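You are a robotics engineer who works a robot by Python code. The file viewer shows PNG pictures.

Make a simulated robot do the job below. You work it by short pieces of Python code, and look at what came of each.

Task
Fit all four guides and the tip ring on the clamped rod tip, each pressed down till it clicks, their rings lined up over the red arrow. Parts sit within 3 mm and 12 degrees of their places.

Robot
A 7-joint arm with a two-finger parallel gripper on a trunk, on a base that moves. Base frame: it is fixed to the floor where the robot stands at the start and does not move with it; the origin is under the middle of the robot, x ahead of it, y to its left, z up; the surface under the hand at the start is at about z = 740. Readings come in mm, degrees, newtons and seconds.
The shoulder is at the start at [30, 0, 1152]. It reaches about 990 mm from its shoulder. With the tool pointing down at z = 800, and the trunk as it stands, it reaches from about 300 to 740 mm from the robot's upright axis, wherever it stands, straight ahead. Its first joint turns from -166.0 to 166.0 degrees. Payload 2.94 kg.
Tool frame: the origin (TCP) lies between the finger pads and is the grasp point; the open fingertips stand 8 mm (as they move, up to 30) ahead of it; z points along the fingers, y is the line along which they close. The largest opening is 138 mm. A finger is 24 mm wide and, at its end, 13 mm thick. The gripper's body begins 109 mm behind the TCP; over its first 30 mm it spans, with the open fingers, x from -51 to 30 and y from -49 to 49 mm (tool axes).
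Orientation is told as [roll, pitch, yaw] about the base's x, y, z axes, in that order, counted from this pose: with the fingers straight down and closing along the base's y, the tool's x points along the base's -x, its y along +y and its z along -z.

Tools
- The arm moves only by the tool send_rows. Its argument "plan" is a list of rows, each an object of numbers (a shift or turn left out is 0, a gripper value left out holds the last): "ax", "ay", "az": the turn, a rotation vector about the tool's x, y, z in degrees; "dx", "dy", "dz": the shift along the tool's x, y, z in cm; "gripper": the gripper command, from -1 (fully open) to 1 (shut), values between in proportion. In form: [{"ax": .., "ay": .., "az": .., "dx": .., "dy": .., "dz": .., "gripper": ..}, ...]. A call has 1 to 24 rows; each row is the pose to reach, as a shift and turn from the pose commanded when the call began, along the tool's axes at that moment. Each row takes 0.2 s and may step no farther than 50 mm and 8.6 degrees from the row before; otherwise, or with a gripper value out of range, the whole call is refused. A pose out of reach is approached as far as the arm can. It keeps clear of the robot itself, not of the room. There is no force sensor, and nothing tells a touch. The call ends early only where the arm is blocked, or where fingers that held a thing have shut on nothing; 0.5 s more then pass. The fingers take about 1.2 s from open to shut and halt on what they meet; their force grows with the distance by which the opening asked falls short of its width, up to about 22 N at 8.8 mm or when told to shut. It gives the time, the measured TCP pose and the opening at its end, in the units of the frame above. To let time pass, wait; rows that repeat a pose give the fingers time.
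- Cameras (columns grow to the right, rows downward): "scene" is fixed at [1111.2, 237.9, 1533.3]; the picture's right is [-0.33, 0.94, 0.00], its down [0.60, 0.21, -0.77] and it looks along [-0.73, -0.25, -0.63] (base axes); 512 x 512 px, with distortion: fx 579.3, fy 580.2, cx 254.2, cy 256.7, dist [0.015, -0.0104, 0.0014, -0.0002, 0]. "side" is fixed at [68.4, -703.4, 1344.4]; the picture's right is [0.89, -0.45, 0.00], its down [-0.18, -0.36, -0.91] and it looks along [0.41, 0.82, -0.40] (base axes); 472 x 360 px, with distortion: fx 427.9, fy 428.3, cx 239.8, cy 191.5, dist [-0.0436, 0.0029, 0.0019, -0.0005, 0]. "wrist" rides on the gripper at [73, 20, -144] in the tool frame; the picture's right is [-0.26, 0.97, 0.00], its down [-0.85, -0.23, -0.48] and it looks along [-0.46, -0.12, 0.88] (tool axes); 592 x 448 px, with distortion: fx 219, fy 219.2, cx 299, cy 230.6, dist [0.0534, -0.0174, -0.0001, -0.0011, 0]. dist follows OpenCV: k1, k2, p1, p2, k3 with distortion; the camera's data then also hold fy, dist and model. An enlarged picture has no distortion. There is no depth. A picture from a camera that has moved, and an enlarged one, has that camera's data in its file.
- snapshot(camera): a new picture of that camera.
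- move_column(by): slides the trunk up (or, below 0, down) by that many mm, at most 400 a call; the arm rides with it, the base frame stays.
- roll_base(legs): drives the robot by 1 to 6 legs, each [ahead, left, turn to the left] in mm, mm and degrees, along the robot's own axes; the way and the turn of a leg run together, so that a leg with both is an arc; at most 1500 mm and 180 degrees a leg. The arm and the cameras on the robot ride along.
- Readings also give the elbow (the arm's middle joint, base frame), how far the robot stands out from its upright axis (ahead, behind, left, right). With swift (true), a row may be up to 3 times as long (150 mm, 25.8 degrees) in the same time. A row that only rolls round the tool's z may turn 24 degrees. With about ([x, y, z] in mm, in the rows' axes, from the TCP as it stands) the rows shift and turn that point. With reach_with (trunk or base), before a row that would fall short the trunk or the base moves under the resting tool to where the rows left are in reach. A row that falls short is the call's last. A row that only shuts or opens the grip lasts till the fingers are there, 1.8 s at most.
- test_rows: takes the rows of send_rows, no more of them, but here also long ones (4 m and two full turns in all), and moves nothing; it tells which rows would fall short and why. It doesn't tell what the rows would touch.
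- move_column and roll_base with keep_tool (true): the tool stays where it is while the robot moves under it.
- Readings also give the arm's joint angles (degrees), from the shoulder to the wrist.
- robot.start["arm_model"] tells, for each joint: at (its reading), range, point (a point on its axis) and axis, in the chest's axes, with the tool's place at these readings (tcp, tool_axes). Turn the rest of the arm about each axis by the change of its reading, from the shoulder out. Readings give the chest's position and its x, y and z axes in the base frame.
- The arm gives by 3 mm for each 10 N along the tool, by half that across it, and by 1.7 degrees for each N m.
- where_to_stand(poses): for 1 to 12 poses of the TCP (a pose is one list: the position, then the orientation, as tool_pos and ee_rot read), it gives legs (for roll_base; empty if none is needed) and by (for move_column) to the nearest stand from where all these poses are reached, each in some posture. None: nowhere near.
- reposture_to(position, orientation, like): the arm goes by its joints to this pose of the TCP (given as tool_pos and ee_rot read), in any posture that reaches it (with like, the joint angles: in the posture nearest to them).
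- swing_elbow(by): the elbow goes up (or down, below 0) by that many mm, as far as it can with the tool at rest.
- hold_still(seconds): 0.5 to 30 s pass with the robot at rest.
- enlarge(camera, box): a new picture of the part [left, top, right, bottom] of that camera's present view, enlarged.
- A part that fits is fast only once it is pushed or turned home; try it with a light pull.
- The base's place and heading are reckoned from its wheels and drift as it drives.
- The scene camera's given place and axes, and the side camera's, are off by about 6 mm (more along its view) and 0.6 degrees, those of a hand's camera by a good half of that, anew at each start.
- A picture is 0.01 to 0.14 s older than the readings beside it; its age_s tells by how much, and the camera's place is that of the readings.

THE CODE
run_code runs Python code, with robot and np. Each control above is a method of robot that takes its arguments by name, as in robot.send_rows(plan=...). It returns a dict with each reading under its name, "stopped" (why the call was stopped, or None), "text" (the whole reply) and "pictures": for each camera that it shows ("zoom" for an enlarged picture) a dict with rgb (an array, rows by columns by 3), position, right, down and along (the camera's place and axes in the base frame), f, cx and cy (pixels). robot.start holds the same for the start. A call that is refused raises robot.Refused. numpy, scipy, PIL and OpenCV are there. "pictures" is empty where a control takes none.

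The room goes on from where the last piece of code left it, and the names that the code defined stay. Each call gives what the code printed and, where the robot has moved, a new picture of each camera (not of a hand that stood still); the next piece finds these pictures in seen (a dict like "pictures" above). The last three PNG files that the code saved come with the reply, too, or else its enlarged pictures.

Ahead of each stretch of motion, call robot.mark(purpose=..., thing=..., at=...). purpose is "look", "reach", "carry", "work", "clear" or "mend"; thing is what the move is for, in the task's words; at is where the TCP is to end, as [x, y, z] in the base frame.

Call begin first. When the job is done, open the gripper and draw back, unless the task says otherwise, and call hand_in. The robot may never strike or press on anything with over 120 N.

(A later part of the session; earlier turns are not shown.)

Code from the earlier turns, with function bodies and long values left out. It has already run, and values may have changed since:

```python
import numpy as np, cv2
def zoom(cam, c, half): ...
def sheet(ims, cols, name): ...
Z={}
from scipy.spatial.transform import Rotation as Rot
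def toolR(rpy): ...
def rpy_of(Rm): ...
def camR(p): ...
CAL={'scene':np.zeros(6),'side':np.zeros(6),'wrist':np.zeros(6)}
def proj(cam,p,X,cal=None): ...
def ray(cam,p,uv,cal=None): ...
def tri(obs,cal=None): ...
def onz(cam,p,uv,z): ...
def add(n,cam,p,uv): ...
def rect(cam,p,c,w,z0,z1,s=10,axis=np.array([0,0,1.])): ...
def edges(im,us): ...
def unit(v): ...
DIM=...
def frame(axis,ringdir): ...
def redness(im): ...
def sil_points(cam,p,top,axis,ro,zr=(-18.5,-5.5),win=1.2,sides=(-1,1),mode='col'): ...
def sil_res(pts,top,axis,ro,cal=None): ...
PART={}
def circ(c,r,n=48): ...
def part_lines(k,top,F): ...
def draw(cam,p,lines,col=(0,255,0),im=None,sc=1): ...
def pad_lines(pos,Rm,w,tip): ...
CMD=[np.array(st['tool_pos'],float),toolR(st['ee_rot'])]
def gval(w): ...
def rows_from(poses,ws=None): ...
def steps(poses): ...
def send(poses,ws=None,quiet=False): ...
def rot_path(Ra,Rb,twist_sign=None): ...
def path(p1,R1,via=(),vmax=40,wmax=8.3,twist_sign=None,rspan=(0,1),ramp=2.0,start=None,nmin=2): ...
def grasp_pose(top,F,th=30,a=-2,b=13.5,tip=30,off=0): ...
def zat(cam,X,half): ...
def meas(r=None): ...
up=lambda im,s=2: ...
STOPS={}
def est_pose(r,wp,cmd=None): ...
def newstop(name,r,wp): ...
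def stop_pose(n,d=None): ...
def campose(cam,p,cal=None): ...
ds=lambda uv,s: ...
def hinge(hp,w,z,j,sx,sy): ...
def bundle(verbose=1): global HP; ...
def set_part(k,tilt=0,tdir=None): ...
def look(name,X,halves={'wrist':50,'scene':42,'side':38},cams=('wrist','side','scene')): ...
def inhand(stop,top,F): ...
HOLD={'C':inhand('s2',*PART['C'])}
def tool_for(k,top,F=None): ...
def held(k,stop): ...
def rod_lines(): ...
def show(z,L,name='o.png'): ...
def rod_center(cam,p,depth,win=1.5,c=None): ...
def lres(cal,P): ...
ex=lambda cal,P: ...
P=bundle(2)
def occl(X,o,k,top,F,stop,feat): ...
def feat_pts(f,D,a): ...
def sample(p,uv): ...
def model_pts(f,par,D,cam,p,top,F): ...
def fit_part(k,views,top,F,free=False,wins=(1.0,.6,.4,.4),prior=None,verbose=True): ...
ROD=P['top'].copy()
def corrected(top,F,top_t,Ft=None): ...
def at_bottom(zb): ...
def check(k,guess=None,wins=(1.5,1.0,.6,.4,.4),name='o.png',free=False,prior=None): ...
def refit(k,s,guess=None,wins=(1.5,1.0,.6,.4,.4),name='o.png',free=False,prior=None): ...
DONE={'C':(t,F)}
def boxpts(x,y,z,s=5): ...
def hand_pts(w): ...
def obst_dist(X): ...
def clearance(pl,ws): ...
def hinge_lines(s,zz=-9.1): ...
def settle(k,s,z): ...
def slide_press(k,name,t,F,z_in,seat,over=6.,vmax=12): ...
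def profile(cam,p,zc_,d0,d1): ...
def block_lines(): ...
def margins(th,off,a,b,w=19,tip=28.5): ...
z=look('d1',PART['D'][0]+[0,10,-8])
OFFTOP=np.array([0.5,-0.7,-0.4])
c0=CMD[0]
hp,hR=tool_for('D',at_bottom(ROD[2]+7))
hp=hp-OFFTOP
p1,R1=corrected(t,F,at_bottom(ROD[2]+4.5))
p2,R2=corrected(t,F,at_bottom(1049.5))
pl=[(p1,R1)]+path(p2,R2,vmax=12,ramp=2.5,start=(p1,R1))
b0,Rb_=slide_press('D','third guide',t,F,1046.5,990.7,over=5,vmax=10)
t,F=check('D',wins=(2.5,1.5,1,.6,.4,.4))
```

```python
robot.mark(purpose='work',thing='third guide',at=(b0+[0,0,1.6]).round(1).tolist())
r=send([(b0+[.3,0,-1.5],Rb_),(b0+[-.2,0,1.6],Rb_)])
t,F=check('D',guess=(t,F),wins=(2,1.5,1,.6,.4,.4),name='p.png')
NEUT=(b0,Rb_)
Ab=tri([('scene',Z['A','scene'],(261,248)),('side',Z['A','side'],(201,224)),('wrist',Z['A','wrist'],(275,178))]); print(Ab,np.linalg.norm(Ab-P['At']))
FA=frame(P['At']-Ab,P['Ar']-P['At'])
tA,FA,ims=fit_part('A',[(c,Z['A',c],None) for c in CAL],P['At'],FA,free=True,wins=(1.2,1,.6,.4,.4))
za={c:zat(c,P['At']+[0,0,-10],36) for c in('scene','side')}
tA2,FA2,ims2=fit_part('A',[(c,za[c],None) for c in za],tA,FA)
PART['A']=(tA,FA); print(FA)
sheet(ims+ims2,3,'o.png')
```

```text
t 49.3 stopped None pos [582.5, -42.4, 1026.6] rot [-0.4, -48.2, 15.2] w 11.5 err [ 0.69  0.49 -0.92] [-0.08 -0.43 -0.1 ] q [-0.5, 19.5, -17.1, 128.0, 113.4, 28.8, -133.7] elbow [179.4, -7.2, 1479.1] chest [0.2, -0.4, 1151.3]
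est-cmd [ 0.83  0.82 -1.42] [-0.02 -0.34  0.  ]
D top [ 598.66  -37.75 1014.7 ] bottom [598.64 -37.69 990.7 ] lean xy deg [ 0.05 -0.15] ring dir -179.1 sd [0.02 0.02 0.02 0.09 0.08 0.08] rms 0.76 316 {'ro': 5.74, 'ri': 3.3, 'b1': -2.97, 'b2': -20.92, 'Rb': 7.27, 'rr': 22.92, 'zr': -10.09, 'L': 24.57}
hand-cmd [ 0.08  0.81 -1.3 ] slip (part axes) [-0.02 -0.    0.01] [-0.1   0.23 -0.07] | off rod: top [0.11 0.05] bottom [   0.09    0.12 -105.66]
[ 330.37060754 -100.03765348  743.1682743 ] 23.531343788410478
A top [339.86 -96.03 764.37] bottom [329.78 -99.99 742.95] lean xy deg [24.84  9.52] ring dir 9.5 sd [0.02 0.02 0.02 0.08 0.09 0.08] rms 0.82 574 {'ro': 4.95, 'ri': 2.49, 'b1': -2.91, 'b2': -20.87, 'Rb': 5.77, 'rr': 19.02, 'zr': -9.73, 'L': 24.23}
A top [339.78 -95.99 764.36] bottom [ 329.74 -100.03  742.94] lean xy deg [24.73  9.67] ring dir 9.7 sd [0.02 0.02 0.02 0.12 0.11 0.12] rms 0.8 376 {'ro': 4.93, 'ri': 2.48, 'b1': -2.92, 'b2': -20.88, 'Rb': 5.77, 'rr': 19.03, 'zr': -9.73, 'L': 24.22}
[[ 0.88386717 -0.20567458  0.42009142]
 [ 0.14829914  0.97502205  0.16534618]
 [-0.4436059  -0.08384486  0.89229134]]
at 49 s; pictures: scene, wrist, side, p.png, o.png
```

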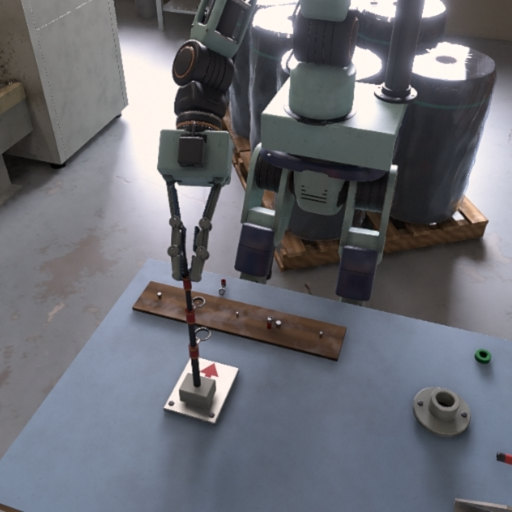

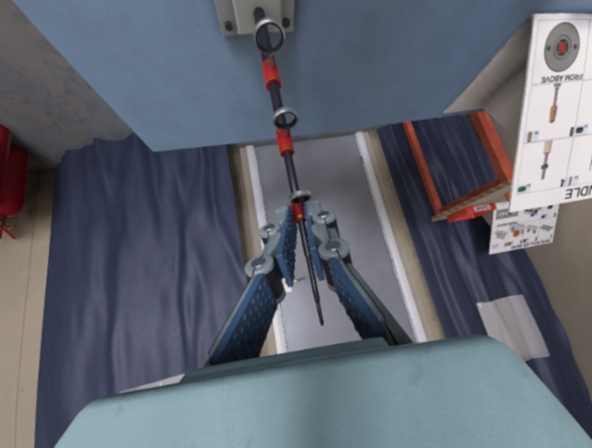

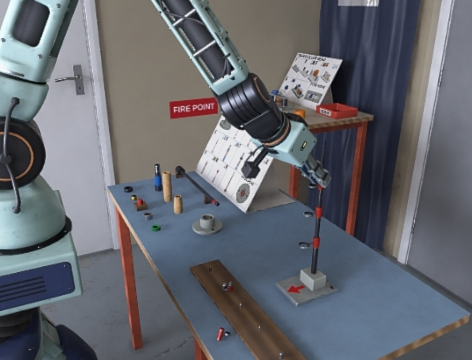

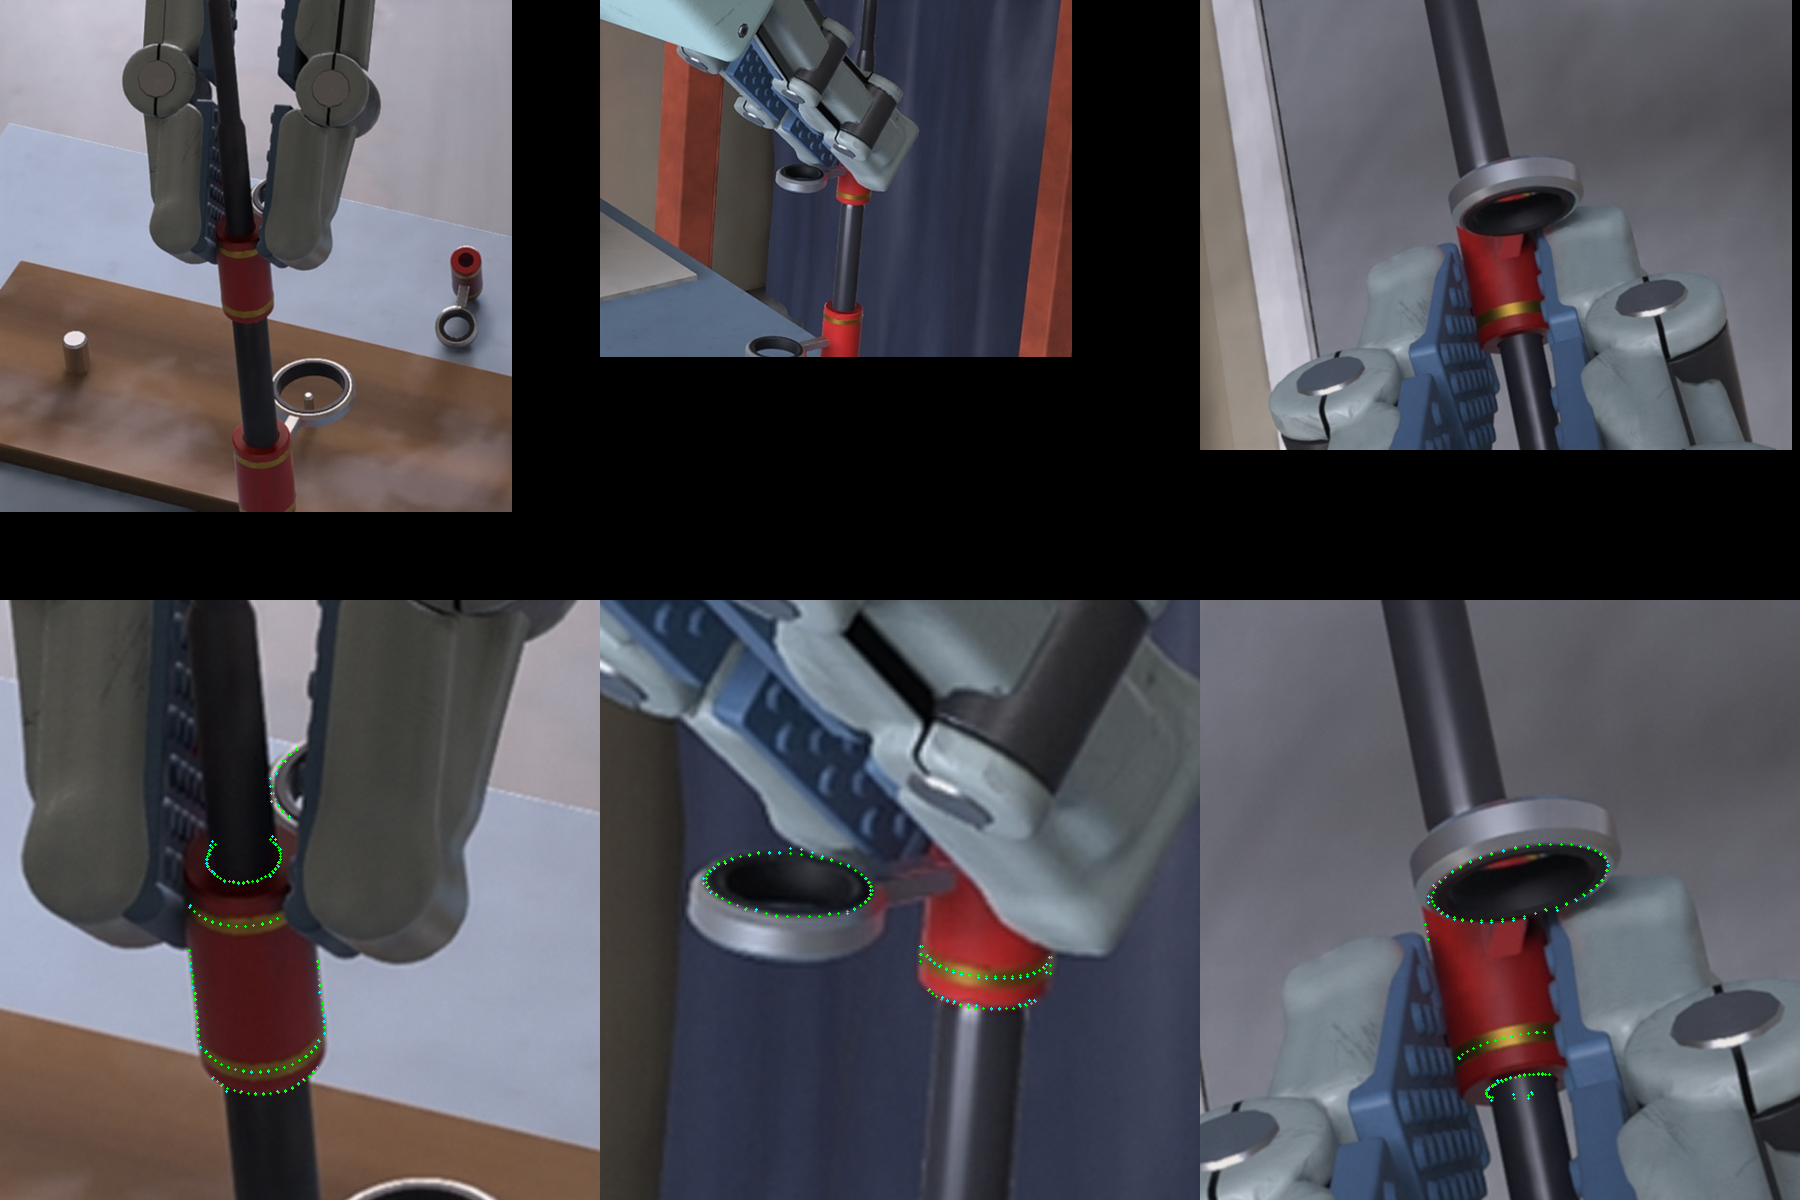

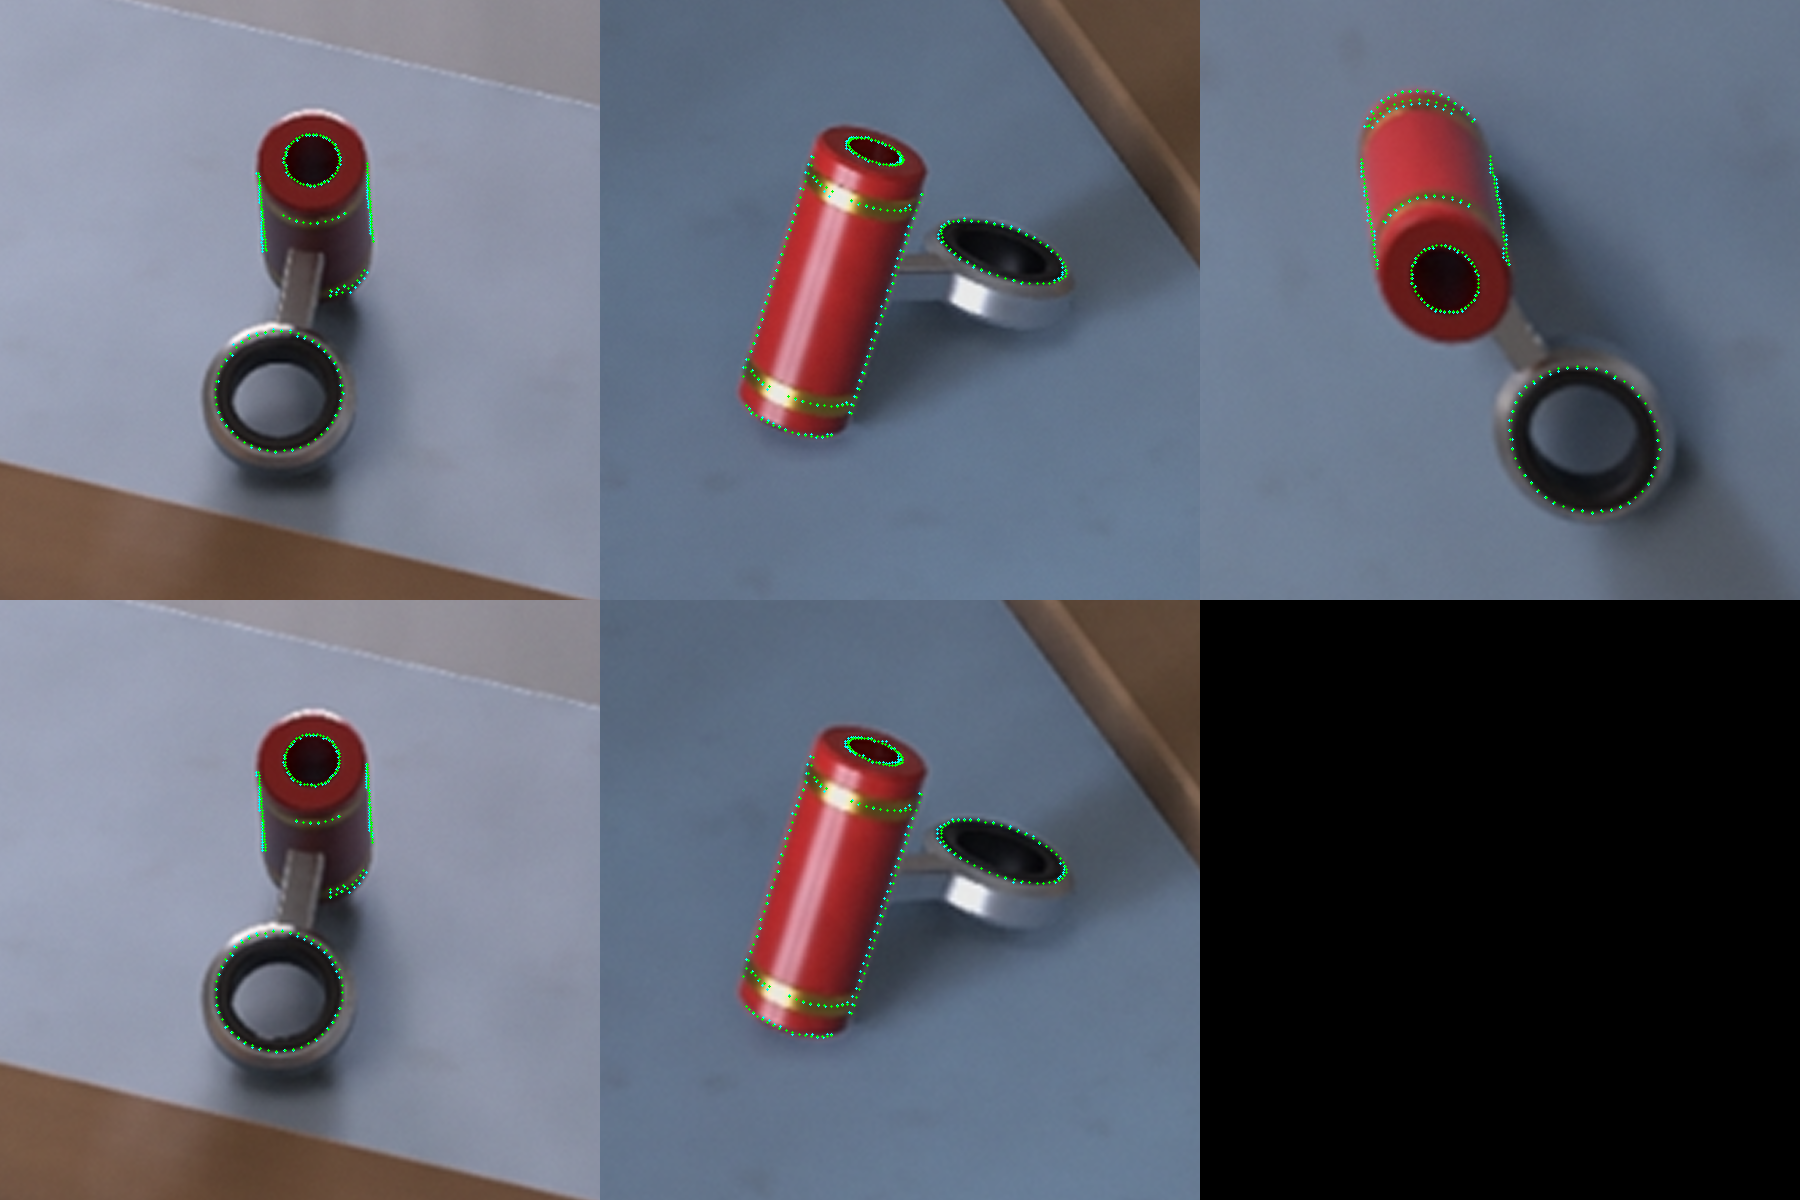

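```python
DONE['D']=(t,F)
gp,gR=grasp_pose(*PART['A'],th=0,a=-2.5,b=14,tip=27.5,off=10); pre=gp-26*gR[:,2]
def ring_margin(k,p,Rm,tip=28):
    D=DIM[k]; ring=np.vstack([circ([D['rr'],0,zz],D['R']+.1,60) for zz in(-10,-14)])@PART[k][1].T+PART[k][0]
    q=(ring-p)@Rm; return np.linalg.norm(np.clip(np.c_[abs(q[:,0])-12,D['ro']-abs(q[:,1]),q[:,2]-tip],0,None),axis=1).min()
print(gp,rpy_of(gR),ring_margin('A',gp,gR),{n:{o:round(d) for o,d in obst_dist(gp+X@gR.T).items()} for n,X in hand_pts(22).items()})
c0=NEUT[0]
pl=path(pre,gR,via=[c0+[-75,-20,45],pre-130*gR[:,2]+[-10,-25,0]],vmax=30,wmax=8.4,ramp=2,rspan=(.06,.97),start=NEUT,twist_sign=1)
ws=[28]*len(pl); print(len(pl))
clearance(pl,ws); print(robot.test_rows(plan=rows_from(pl[1::2]+[pl[-1],(gp,gR)]))['text'])
```

```text
[343.44792963 -94.58263488 777.54130044] [   0.35571144  -26.83521421 -159.3035472 ] 2.484016208826208 {'fing': {'rod': 191, 'ringC': 152, 'ringE': 174, 'ringD': 213, 'block': 192, 'table': 6}, 'body': {'rod': 146, 'ringC': 120, 'ringE': 116, 'ringD': 146, 'block': 174, 'table': 116}, 'cam': {'rod': 84, 'ringC': 52, 'ringE': 69, 'ringD': 124, 'block': 109, 'table': 112}, 'wrist': {'rod': 77, 'ringC': 110, 'ringE': 83, 'ringD': 60, 'block': 177, 'table': 173}}
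26
1 [ 573.  -45. 1030.] [ -0. -48.  15.] (1.6, 'fing', 'ringD')
2 [ 557.  -50. 1034.] [  3. -46.  10.] (0.1, 'fing', 'ringD')
3 [ 543.  -53. 1033.] [ 10. -42.   0.] (6.9, 'fing', 'ringD')
4 [ 530.  -57. 1030.] [ 14. -38.  -8.] (14.0, 'fing', 'ringD')
5 [ 518.  -60. 1025.] [ 17. -33. -16.] (18.5, 'fing', 'ringD')
6 [ 506.  -63. 1018.] [ 19. -28. -23.] (25.1, 'fing', 'ringD')
7 [ 495.  -66. 1010.] [ 20. -23. -30.] (32.5, 'fing', 'ringD')
8 [ 485.  -69. 1002.] [ 20. -19. -37.] (42.0, 'fing', 'ringD')
9 [475. -71. 993.] [ 19. -14. -43.] (53.4, 'fing', 'ringD')
10 [465. -73. 983.] [ 18. -10. -50.] (64.5, 'fing', 'ringD')
11 [456. -76. 973.] [ 16.  -7. -57.] (69.3, 'fing', 'ringE')
12 [447. -78. 962.] [ 14.  -5. -64.] (76.6, 'fing', 'ringE')
13 [439. -79. 952.] [ 11.  -3. -71.] (86.7, 'fing', 'ringE')
14 [430. -81. 941.] [  8.  -2. -78.] (94.1, 'fing', 'ringE')
15 [423. -83. 930.] [  5.  -1. -86.] (99.2, 'fing', 'ringE')
16 [415. -84. 918.] [  2.  -2. -93.] (105.9, 'fing', 'ringE')
17 [408. -86. 907.] [  -0.   -3. -101.] (106.1, 'body', 'ringD')
18 [400. -87. 895.] [  -3.   -5. -108.] (93.3, 'cam', 'ringD')
19 [393. -88. 883.] [  -4.   -7. -115.] (79.6, 'cam', 'ringD')
20 [387. -89. 871.] [  -6.  -10. -123.] (65.3, 'cam', 'ringD')
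21 [380. -89. 859.] [  -6.  -13. -130.] (52.0, 'cam', 'ringD')
22 [374. -90. 846.] [  -6.  -17. -137.] (47.3, 'cam', 'ringE')
23 [368. -90. 834.] [  -4.  -21. -145.] (38.8, 'cam', 'ringE')
24 [363. -91. 821.] [  -2.  -24. -152.] (34.8, 'cam', 'ringE')
25 [358. -90. 810.] [   0.  -27. -159.] (35.9, 'cam', 'ringE')
26 [354. -90. 801.] [   0.  -27. -159.] (29.2, 'fing', 'table')
every row is in reach
at 49 s; pictures: scene, wrist, side
```

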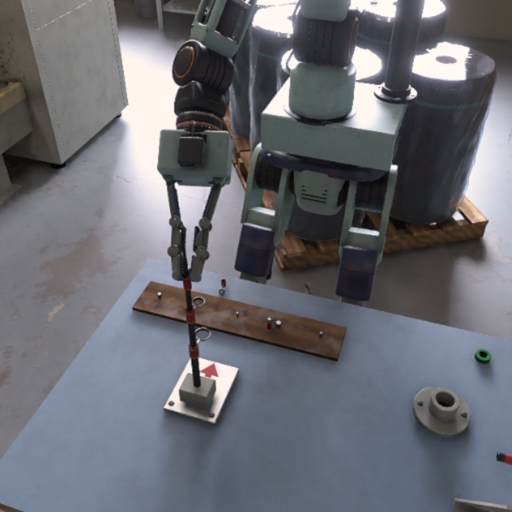

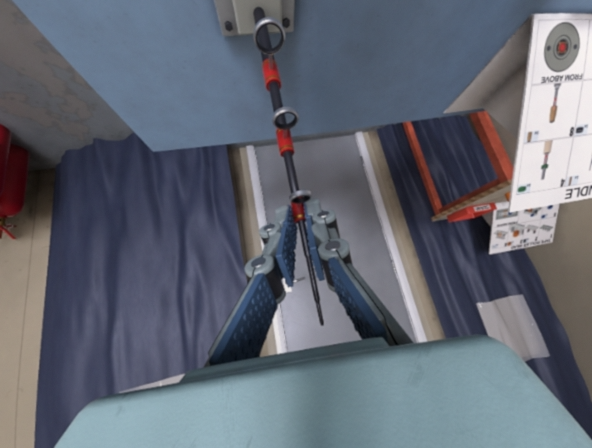

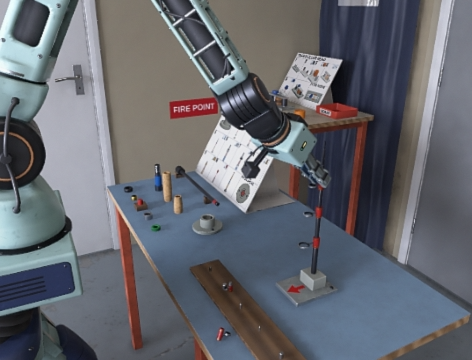

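```python
rp=rot_path(NEUT[1],gR,1)
mid=(NEUT[0]-62*NEUT[1][:,2]+[-12,0,0],rp(.08))
pa=path(*mid,via=[NEUT[0]-45*NEUT[1][:,2]+[0,0,6]],vmax=26,ramp=1.5,rspan=(.35,1),start=NEUT)
pb=path(pre,gR,via=[mid[0]+[-70,-18,0],pre-130*gR[:,2]+[-35,-25,0]],vmax=30,wmax=8.5,ramp=1.5,rspan=(0,.98),start=mid,twist_sign=1)
print(len(pa),len(pb)); pl=pa+pb
clearance(pl,[28]*len(pl)); print(robot.test_rows(plan=rows_from(pl[1::2]+[pl[-1],(gp,gR)]))['text'])
```

```text
4 22
1 [ 574.  -45. 1034.] [ -0. -48.  15.] (4.4, 'fing', 'ringD')
2 [ 557.  -49. 1051.] [  3. -46.  10.] (7.3, 'fing', 'ringD')
3 [ 536.  -53. 1064.] [  9. -42.   1.] (21.9, 'fing', 'rod')
4 [ 526.  -55. 1068.] [ 12. -40.  -3.] (37.3, 'fing', 'rod')
5 [ 518.  -57. 1067.] [ 14. -38.  -7.] (46.3, 'fing', 'rod')
6 [ 504.  -60. 1063.] [ 17. -33. -15.] (55.4, 'fing', 'rod')
7 [ 490.  -64. 1056.] [ 19. -28. -23.] (59.9, 'fing', 'ringD')
8 [ 477.  -67. 1047.] [ 20. -23. -30.] (62.8, 'fing', 'ringD')
9 [ 466.  -70. 1036.] [ 20. -18. -37.] (66.4, 'fing', 'ringD')
10 [ 455.  -73. 1025.] [ 19. -14. -44.] (72.4, 'fing', 'ringD')
11 [ 445.  -75. 1013.] [ 18. -10. -51.] (81.3, 'fing', 'ringD')
12 [ 436.  -77. 1000.] [ 16.  -7. -58.] (92.2, 'fing', 'ringD')
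13 [427. -79. 987.] [ 13.  -4. -65.] (101.2, 'fing', 'ringD')
14 [419. -81. 973.] [ 10.  -2. -72.] (109.0, 'fing', 'ringE')
15 [411. -83. 960.] [  7.  -1. -80.] (117.2, 'fing', 'ringE')
16 [403. -84. 946.] [  4.  -1. -88.] (120.1, 'fing', 'ringE')
17 [396. -86. 931.] [  1.  -2. -95.] (124.4, 'fing', 'ringE')
18 [390. -87. 917.] [  -1.   -3. -103.] (120.8, 'cam', 'ringD')
19 [384. -88. 902.] [  -3.   -6. -111.] (102.4, 'cam', 'ringD')
20 [378. -89. 887.] [  -5.   -8. -118.] (86.5, 'cam', 'ringD')
21 [373. -90. 872.] [  -6.  -12. -126.] (70.4, 'cam', 'ringD')
22 [368. -90. 857.] [  -6.  -15. -133.] (57.0, 'cam', 'ringD')
23 [364. -91. 842.] [  -5.  -19. -141.] (50.5, 'cam', 'ringE')
24 [360. -91. 827.] [  -3.  -23. -149.] (40.2, 'cam', 'ringE')
25 [356. -91. 811.] [  -0.  -26. -157.] (39.0, 'cam', 'ringE')
26 [354. -90. 801.] [   0.  -27. -159.] (29.2, 'fing', 'table')
every row is in reach
at 49 s; pictures: scene, wrist, side
```

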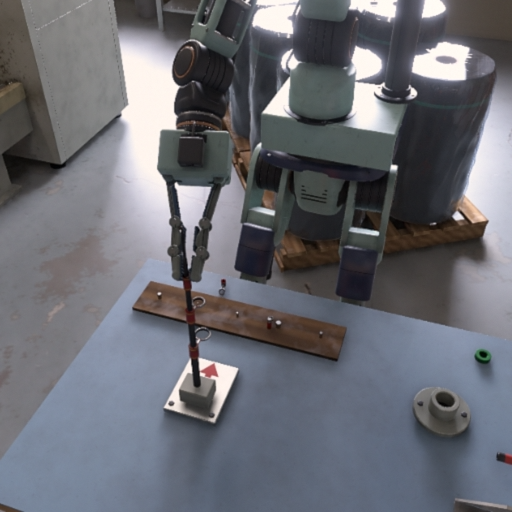

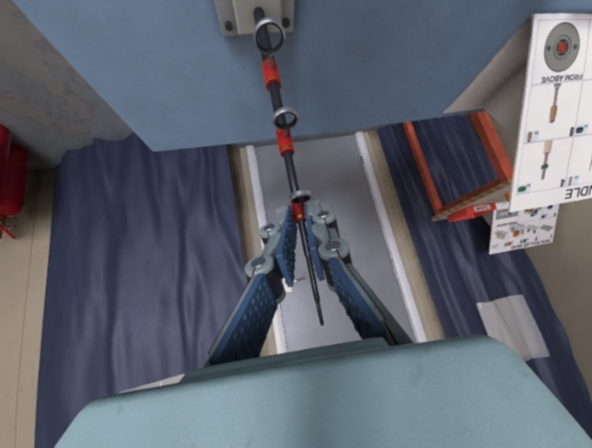

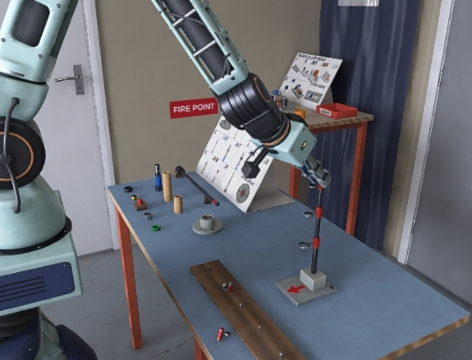

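```python
robot.mark(purpose='clear',thing='third guide',at=mid[0].round(1).tolist())
r=send([NEUT,NEUT]+pa,[None,28]+[None]*len(pa))
if not r['stopped']:
    robot.mark(purpose='reach',thing='smallest guide',at=gp.round(1).tolist())
    r=send(pb)
z=look('a0',PART['A'][0]+[5,0,-3]); za0=z
off=settle('A','a0',z)
show(z,part_lines('A',*PART['A'])+hinge_lines('a0',-9.3)+pad_lines(*stop_pose('a0'),r['width']+.6,28))
```

```text
t 51.1 stopped None pos [525.4, -54.5, 1066.9] rot [12.0, -40.6, -3.4] w 27.4 err [-0.23  0.23 -0.66] [ 0.22 -0.14  0.04] q [0.8, 6.6, -17.5, 131.4, 79.1, 23.4, -88.9] elbow [105.0, -12.3, 1505.3] chest [-0.1, 1.7, 1151.7]
t 55.9 stopped None pos [355.2, -90.0, 798.4] rot [0.4, -27.0, -159.1] w 27.4 err [ 0.83  0.28 -2.34] [-0.1   0.14  0.22] q [-31.9, 63.3, -46.6, 111.6, 38.5, 51.6, 121.8] elbow [326.3, 155.8, 1290.7] chest [0.2, 1.6, 1152.0]
est-cmd [ 1.02  0.24 -2.05] [-0.12  0.11  0.22]
A top [341.07 -96.76 763.23] bottom [ 331.32 -100.88  741.69] lean xy deg [23.95  9.88] ring dir 9.8 sd [0.04 0.02 0.04 0.09 0.2  0.09] rms 0.76 188 {'ro': 4.98, 'ri': 2.51, 'b1': -2.89, 'b2': -20.87, 'Rb': 5.77, 'rr': 19.03, 'zr': -9.73, 'L': 24.24}
hand-cmd [-0.35  1.05 -0.85]
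at 56 s; pictures: scene, wrist, side, o.png
```

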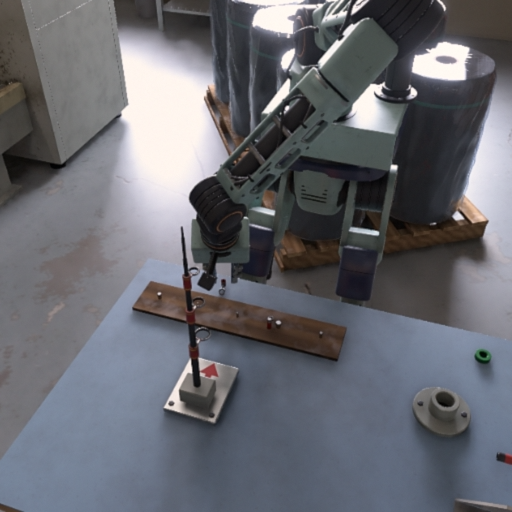

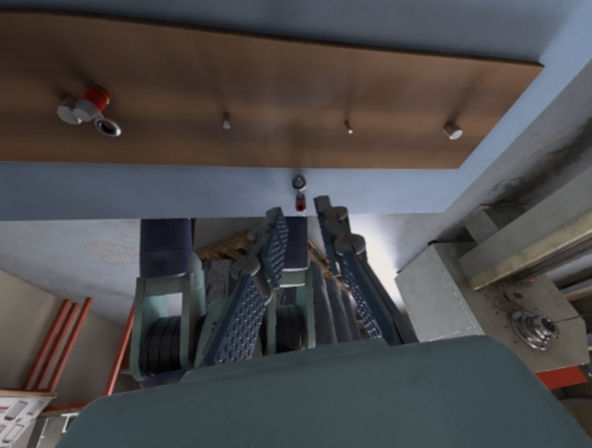

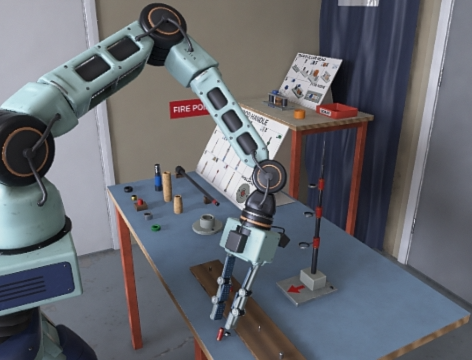

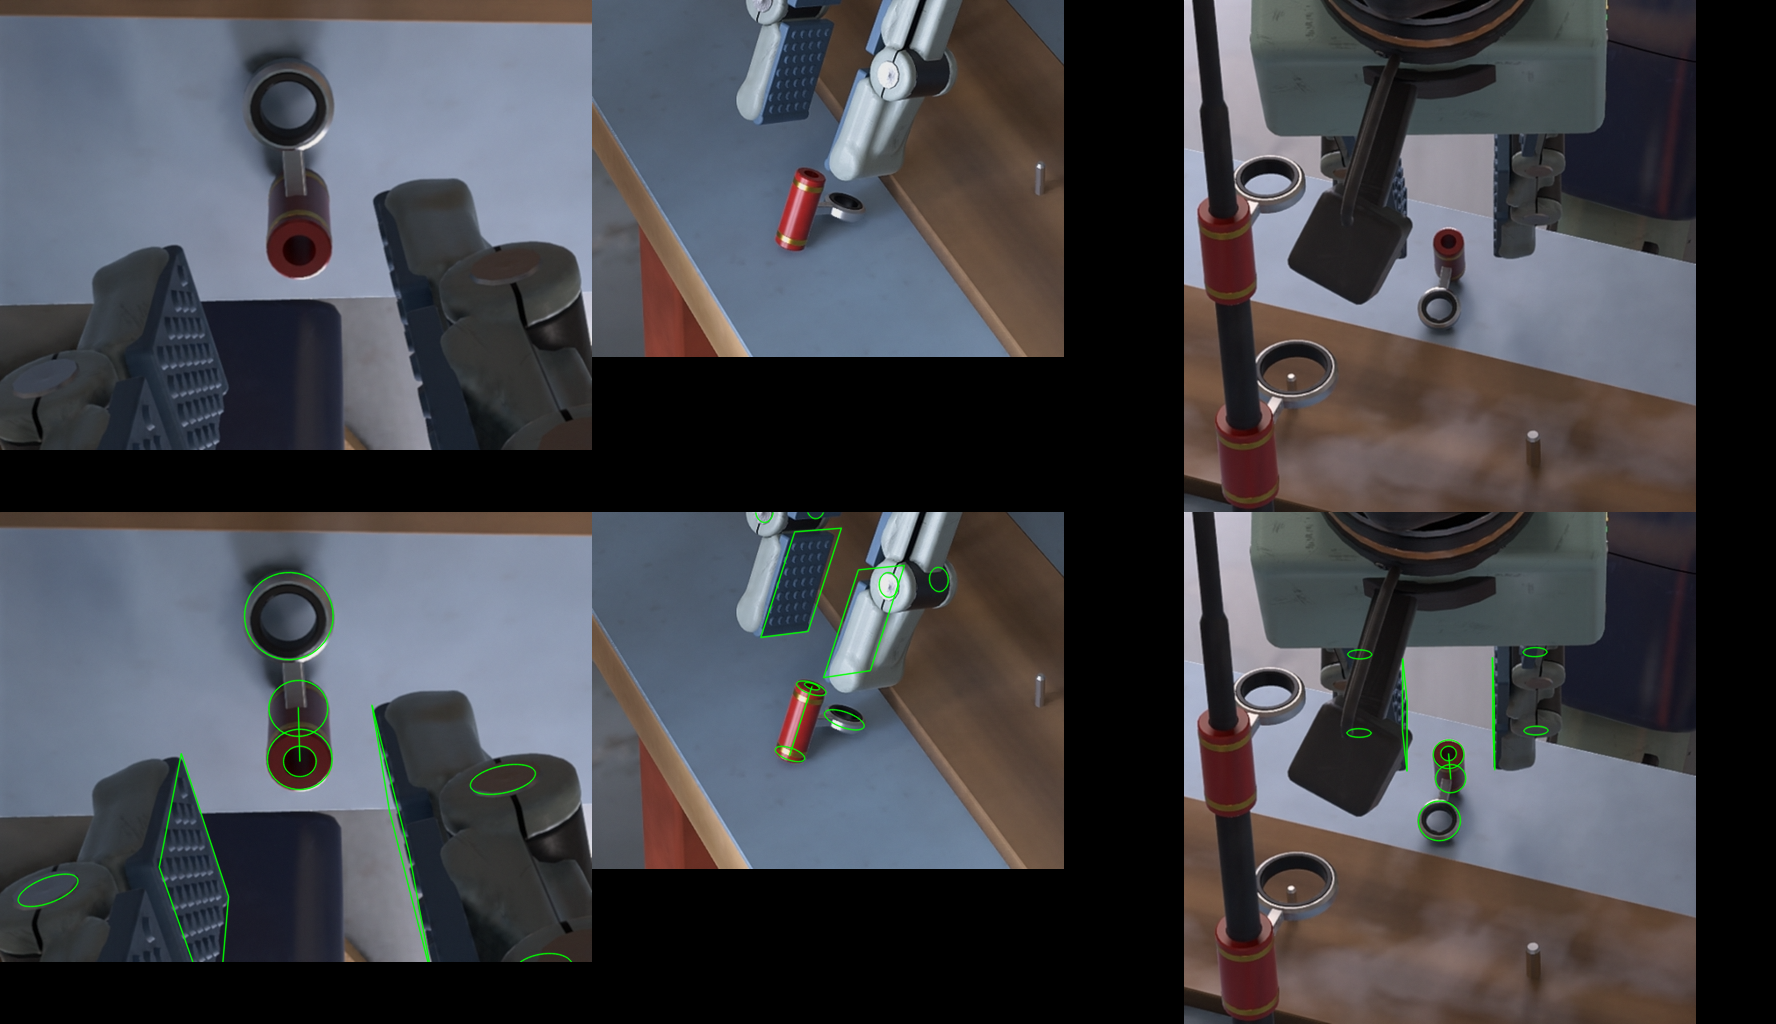

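```python
pl=path(gp-off,gR,vmax=11); n=len(pl)
r=send(pl+[pl[-1],pl[-1]],[24,21,18]+[None]*(n-2)+[0])
z=look('a1',PART['A'][0]+[5,0,-8]); za1=z
tA,FA,ims=fit_part('A',[(c,z[c],'a1') for c in('scene','side')],*PART['A'],prior=lambda a,b:Rot.from_matrix(b@PART['A'][1].T).as_rotvec(degrees=True)/.5)
PART['A']=(tA,FA); settle('A','a1',z)
HOLD['A']=inhand('a1',*PART['A']); print(HOLD['A'])
show(z,part_lines('A',*PART['A'])+hinge_lines('a1',-10.2))
OFFTOP=np.array([0.,0,0])
hp,hR=tool_for('A',at_bottom(ROD[2]+6)); hp=hp-OFFTOP; c0=CMD[0]
pl=path(hp,hR,via=[c0+[5,0,230],hp+[-90,-10,75]],vmax=42,wmax=8.5,ramp=1.8,rspan=(.015,.96),twist_sign=-1)
clearance(pl,[10]*len(pl)); print(robot.test_rows(plan=rows_from(pl[-24:]))['text'])
```

```text
t 57.8 stopped None pos [343.5, -96.1, 777.8] rot [0.4, -27.0, -159.1] w 10.1 err [-0.3  -0.47 -0.59] [-0.1   0.14  0.22] q [-30.2, 65.2, -44.4, 112.5, 40.3, 48.3, 120.2] elbow [332.0, 146.0, 1280.6] chest [0.1, 1.7, 1152.0]
est-cmd [-0.13 -0.31 -1.  ] [-0.08  0.11  0.15]
A top [340.19 -96.51 764.32] bottom [ 330.38 -100.23  742.74] lean xy deg [24.12  8.93] ring dir 11.0 sd [0.04 0.04 0.04 0.18 0.22 0.17] rms 0.89 206 {'ro': 4.9, 'ri': 2.5, 'b1': -2.9, 'b2': -20.89, 'Rb': 5.74, 'rr': 19.02, 'zr': -9.73, 'L': 24.21}
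A top [340.45 -97.38 764.26] bottom [ 330.64 -100.88  742.64] lean xy deg [24.12  8.39] ring dir 10.4 sd [0.04 0.02 0.03 0.1  0.17 0.11] rms 0.64 138 {'ro': 4.94, 'ri': 2.53, 'b1': -2.89, 'b2': -20.87, 'Rb': 5.75, 'rr': 19.06, 'zr': -9.74, 'L': 24.23}
hand-cmd [-0.4   0.45 -0.93]
(array([ 2.86363558,  0.00005805, 13.2932285 ]), array([[ 0.98784874,  0.15433548, -0.01831442],
       [ 0.15448628, -0.9879693 ,  0.00711764],
       [-0.01699558, -0.00986047, -0.99980694]]))
1 [344. -96. 791.] [  -0.  -27. -158.] (11.0, 'fing', 'table')
2 [346. -95. 813.] [  -4.  -25. -149.] (26.0, 'fing', 'table')
3 [348. -95. 836.] [  -7.  -23. -140.] (47.1, 'fing', 'table')
4 [352. -94. 858.] [ -10.  -20. -132.] (53.2, 'cam', 'ringE')
5 [356. -93. 881.] [ -12.  -18. -124.] (61.4, 'cam', 'ringD')
6 [362. -91. 904.] [ -13.  -15. -116.] (69.8, 'cam', 'ringD')
7 [368. -89. 926.] [ -14.  -12. -108.] (86.5, 'cam', 'ringD')
8 [375. -87. 948.] [ -15.   -9. -100.] (102.6, 'cam', 'ringD')
9 [383. -85. 969.] [-15.  -7. -93.] (110.5, 'wrist', 'rod')
10 [393. -83. 990.] [-14.  -4. -85.] (117.3, 'wrist', 'rod')
11 [ 402.  -80. 1011.] [-13.  -2. -77.] (123.3, 'wrist', 'rod')
12 [ 413.  -77. 1031.] [-12.  -0. -69.] (118.8, 'body', 'rod')
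13 [ 425.  -74. 1051.] [-11.   1. -62.] (110.9, 'body', 'rod')
14 [ 438.  -71. 1070.] [ -9.   3. -54.] (106.5, 'body', 'rod')
15 [ 452.  -67. 1088.] [ -7.   3. -46.] (106.2, 'body', 'rod')
16 [ 467.  -64. 1105.] [ -6.   4. -37.] (100.7, 'fing', 'rod')
17 [ 484.  -60. 1121.] [ -4.   3. -29.] (89.0, 'fing', 'rod')
18 [ 502.  -56. 1135.] [ -3.   3. -21.] (78.9, 'fing', 'rod')
19 [ 521.  -51. 1146.] [ -1.   2. -13.] (63.6, 'fing', 'rod')
20 [ 543.  -47. 1154.] [-0.  1. -5.] (50.0, 'fing', 'rod')
21 [ 566.  -43. 1155.] [0. 0. 3.] (35.3, 'fing', 'rod')
22 [ 588.  -39. 1148.] [ 0. -1. 10.] (22.5, 'fing', 'rod')
23 [ 601.  -37. 1140.] [ 0. -1. 10.] (14.0, 'fing', 'rod')
every row is in reach
at 58 s; pictures: scene, wrist, side, o.png
```

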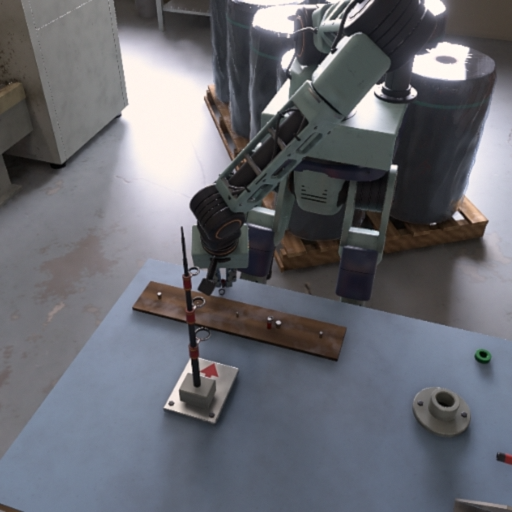

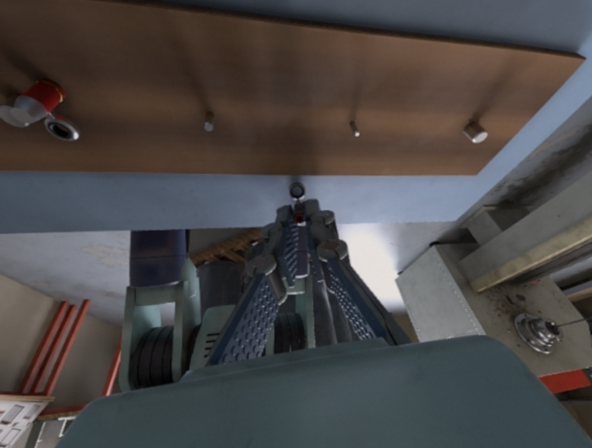

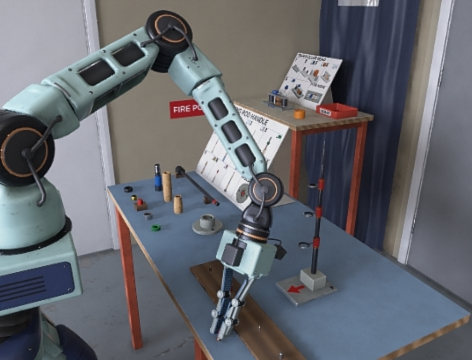

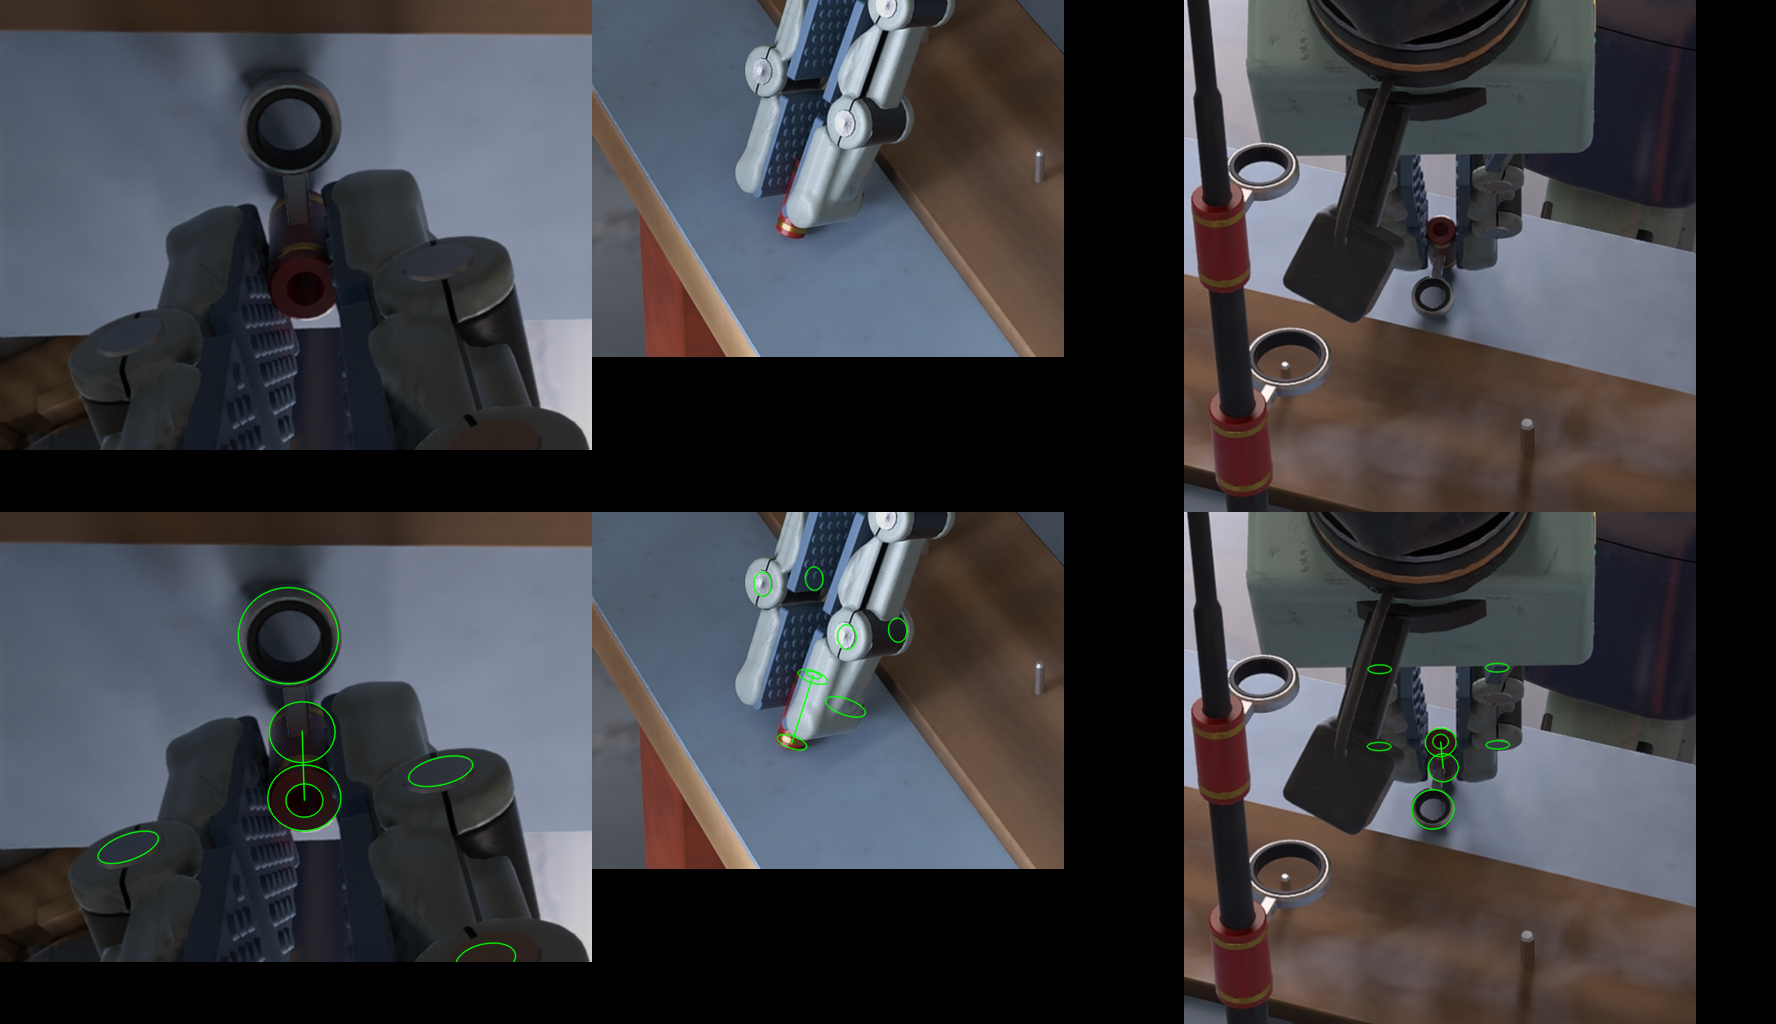

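```python
hp,hR=tool_for('A',at_bottom(ROD[2]+5))
pl=path(hp+[0,0,6],hR,via=[c0+[5,0,230],hp+[-90,-10,75]],vmax=42,wmax=8.5,ramp=1.8,rspan=(.015,.96),twist_sign=-1)+[(hp,hR)]
print(len(pl)); assert len(pl)<=24
robot.mark(purpose='carry',thing='smallest guide',at=hp.round(1).tolist())
r=send(pl)
t,F=check('A',wins=(2.5,1.5,1,.6,.4,.4))
```

```text
24
t 62.9 stopped None pos [601.2, -37.2, 1137.7] rot [0.6, -1.2, 9.9] w 10.1 err [ 0.05  0.26 -1.  ] [ 0.21 -0.12  0.25] q [-10.1, 33.2, -23.7, 68.9, 13.9, 79.6, -22.3] elbow [253.9, 23.0, 1436.4] chest [-0.0, 1.7, 1152.0]
est-cmd [ 1.16  0.55 -0.89] [ 0.22 -0.08  0.24]
A top [ 598.24  -37.   1126.62] bottom [ 598.44  -37.06 1102.63] lean xy deg [-0.46  0.15] ring dir -179.5 sd [0.02 0.02 0.02 0.11 0.09 0.08] rms 0.84 328 {'ro': 4.98, 'ri': 2.51, 'b1': -2.9, 'b2': -20.87, 'Rb': 5.77, 'rr': 19.07, 'zr': -9.77, 'L': 24.22}
hand-cmd [-0.3   0.67  1.21] slip (part axes) [ 0.02 -0.09  0.06] [ 0.37  0.38 -0.46] | off rod: top [-0.3   0.81] bottom [-0.11  0.74  6.26]
at 63 s; pictures: scene, wrist, side, o.png
```

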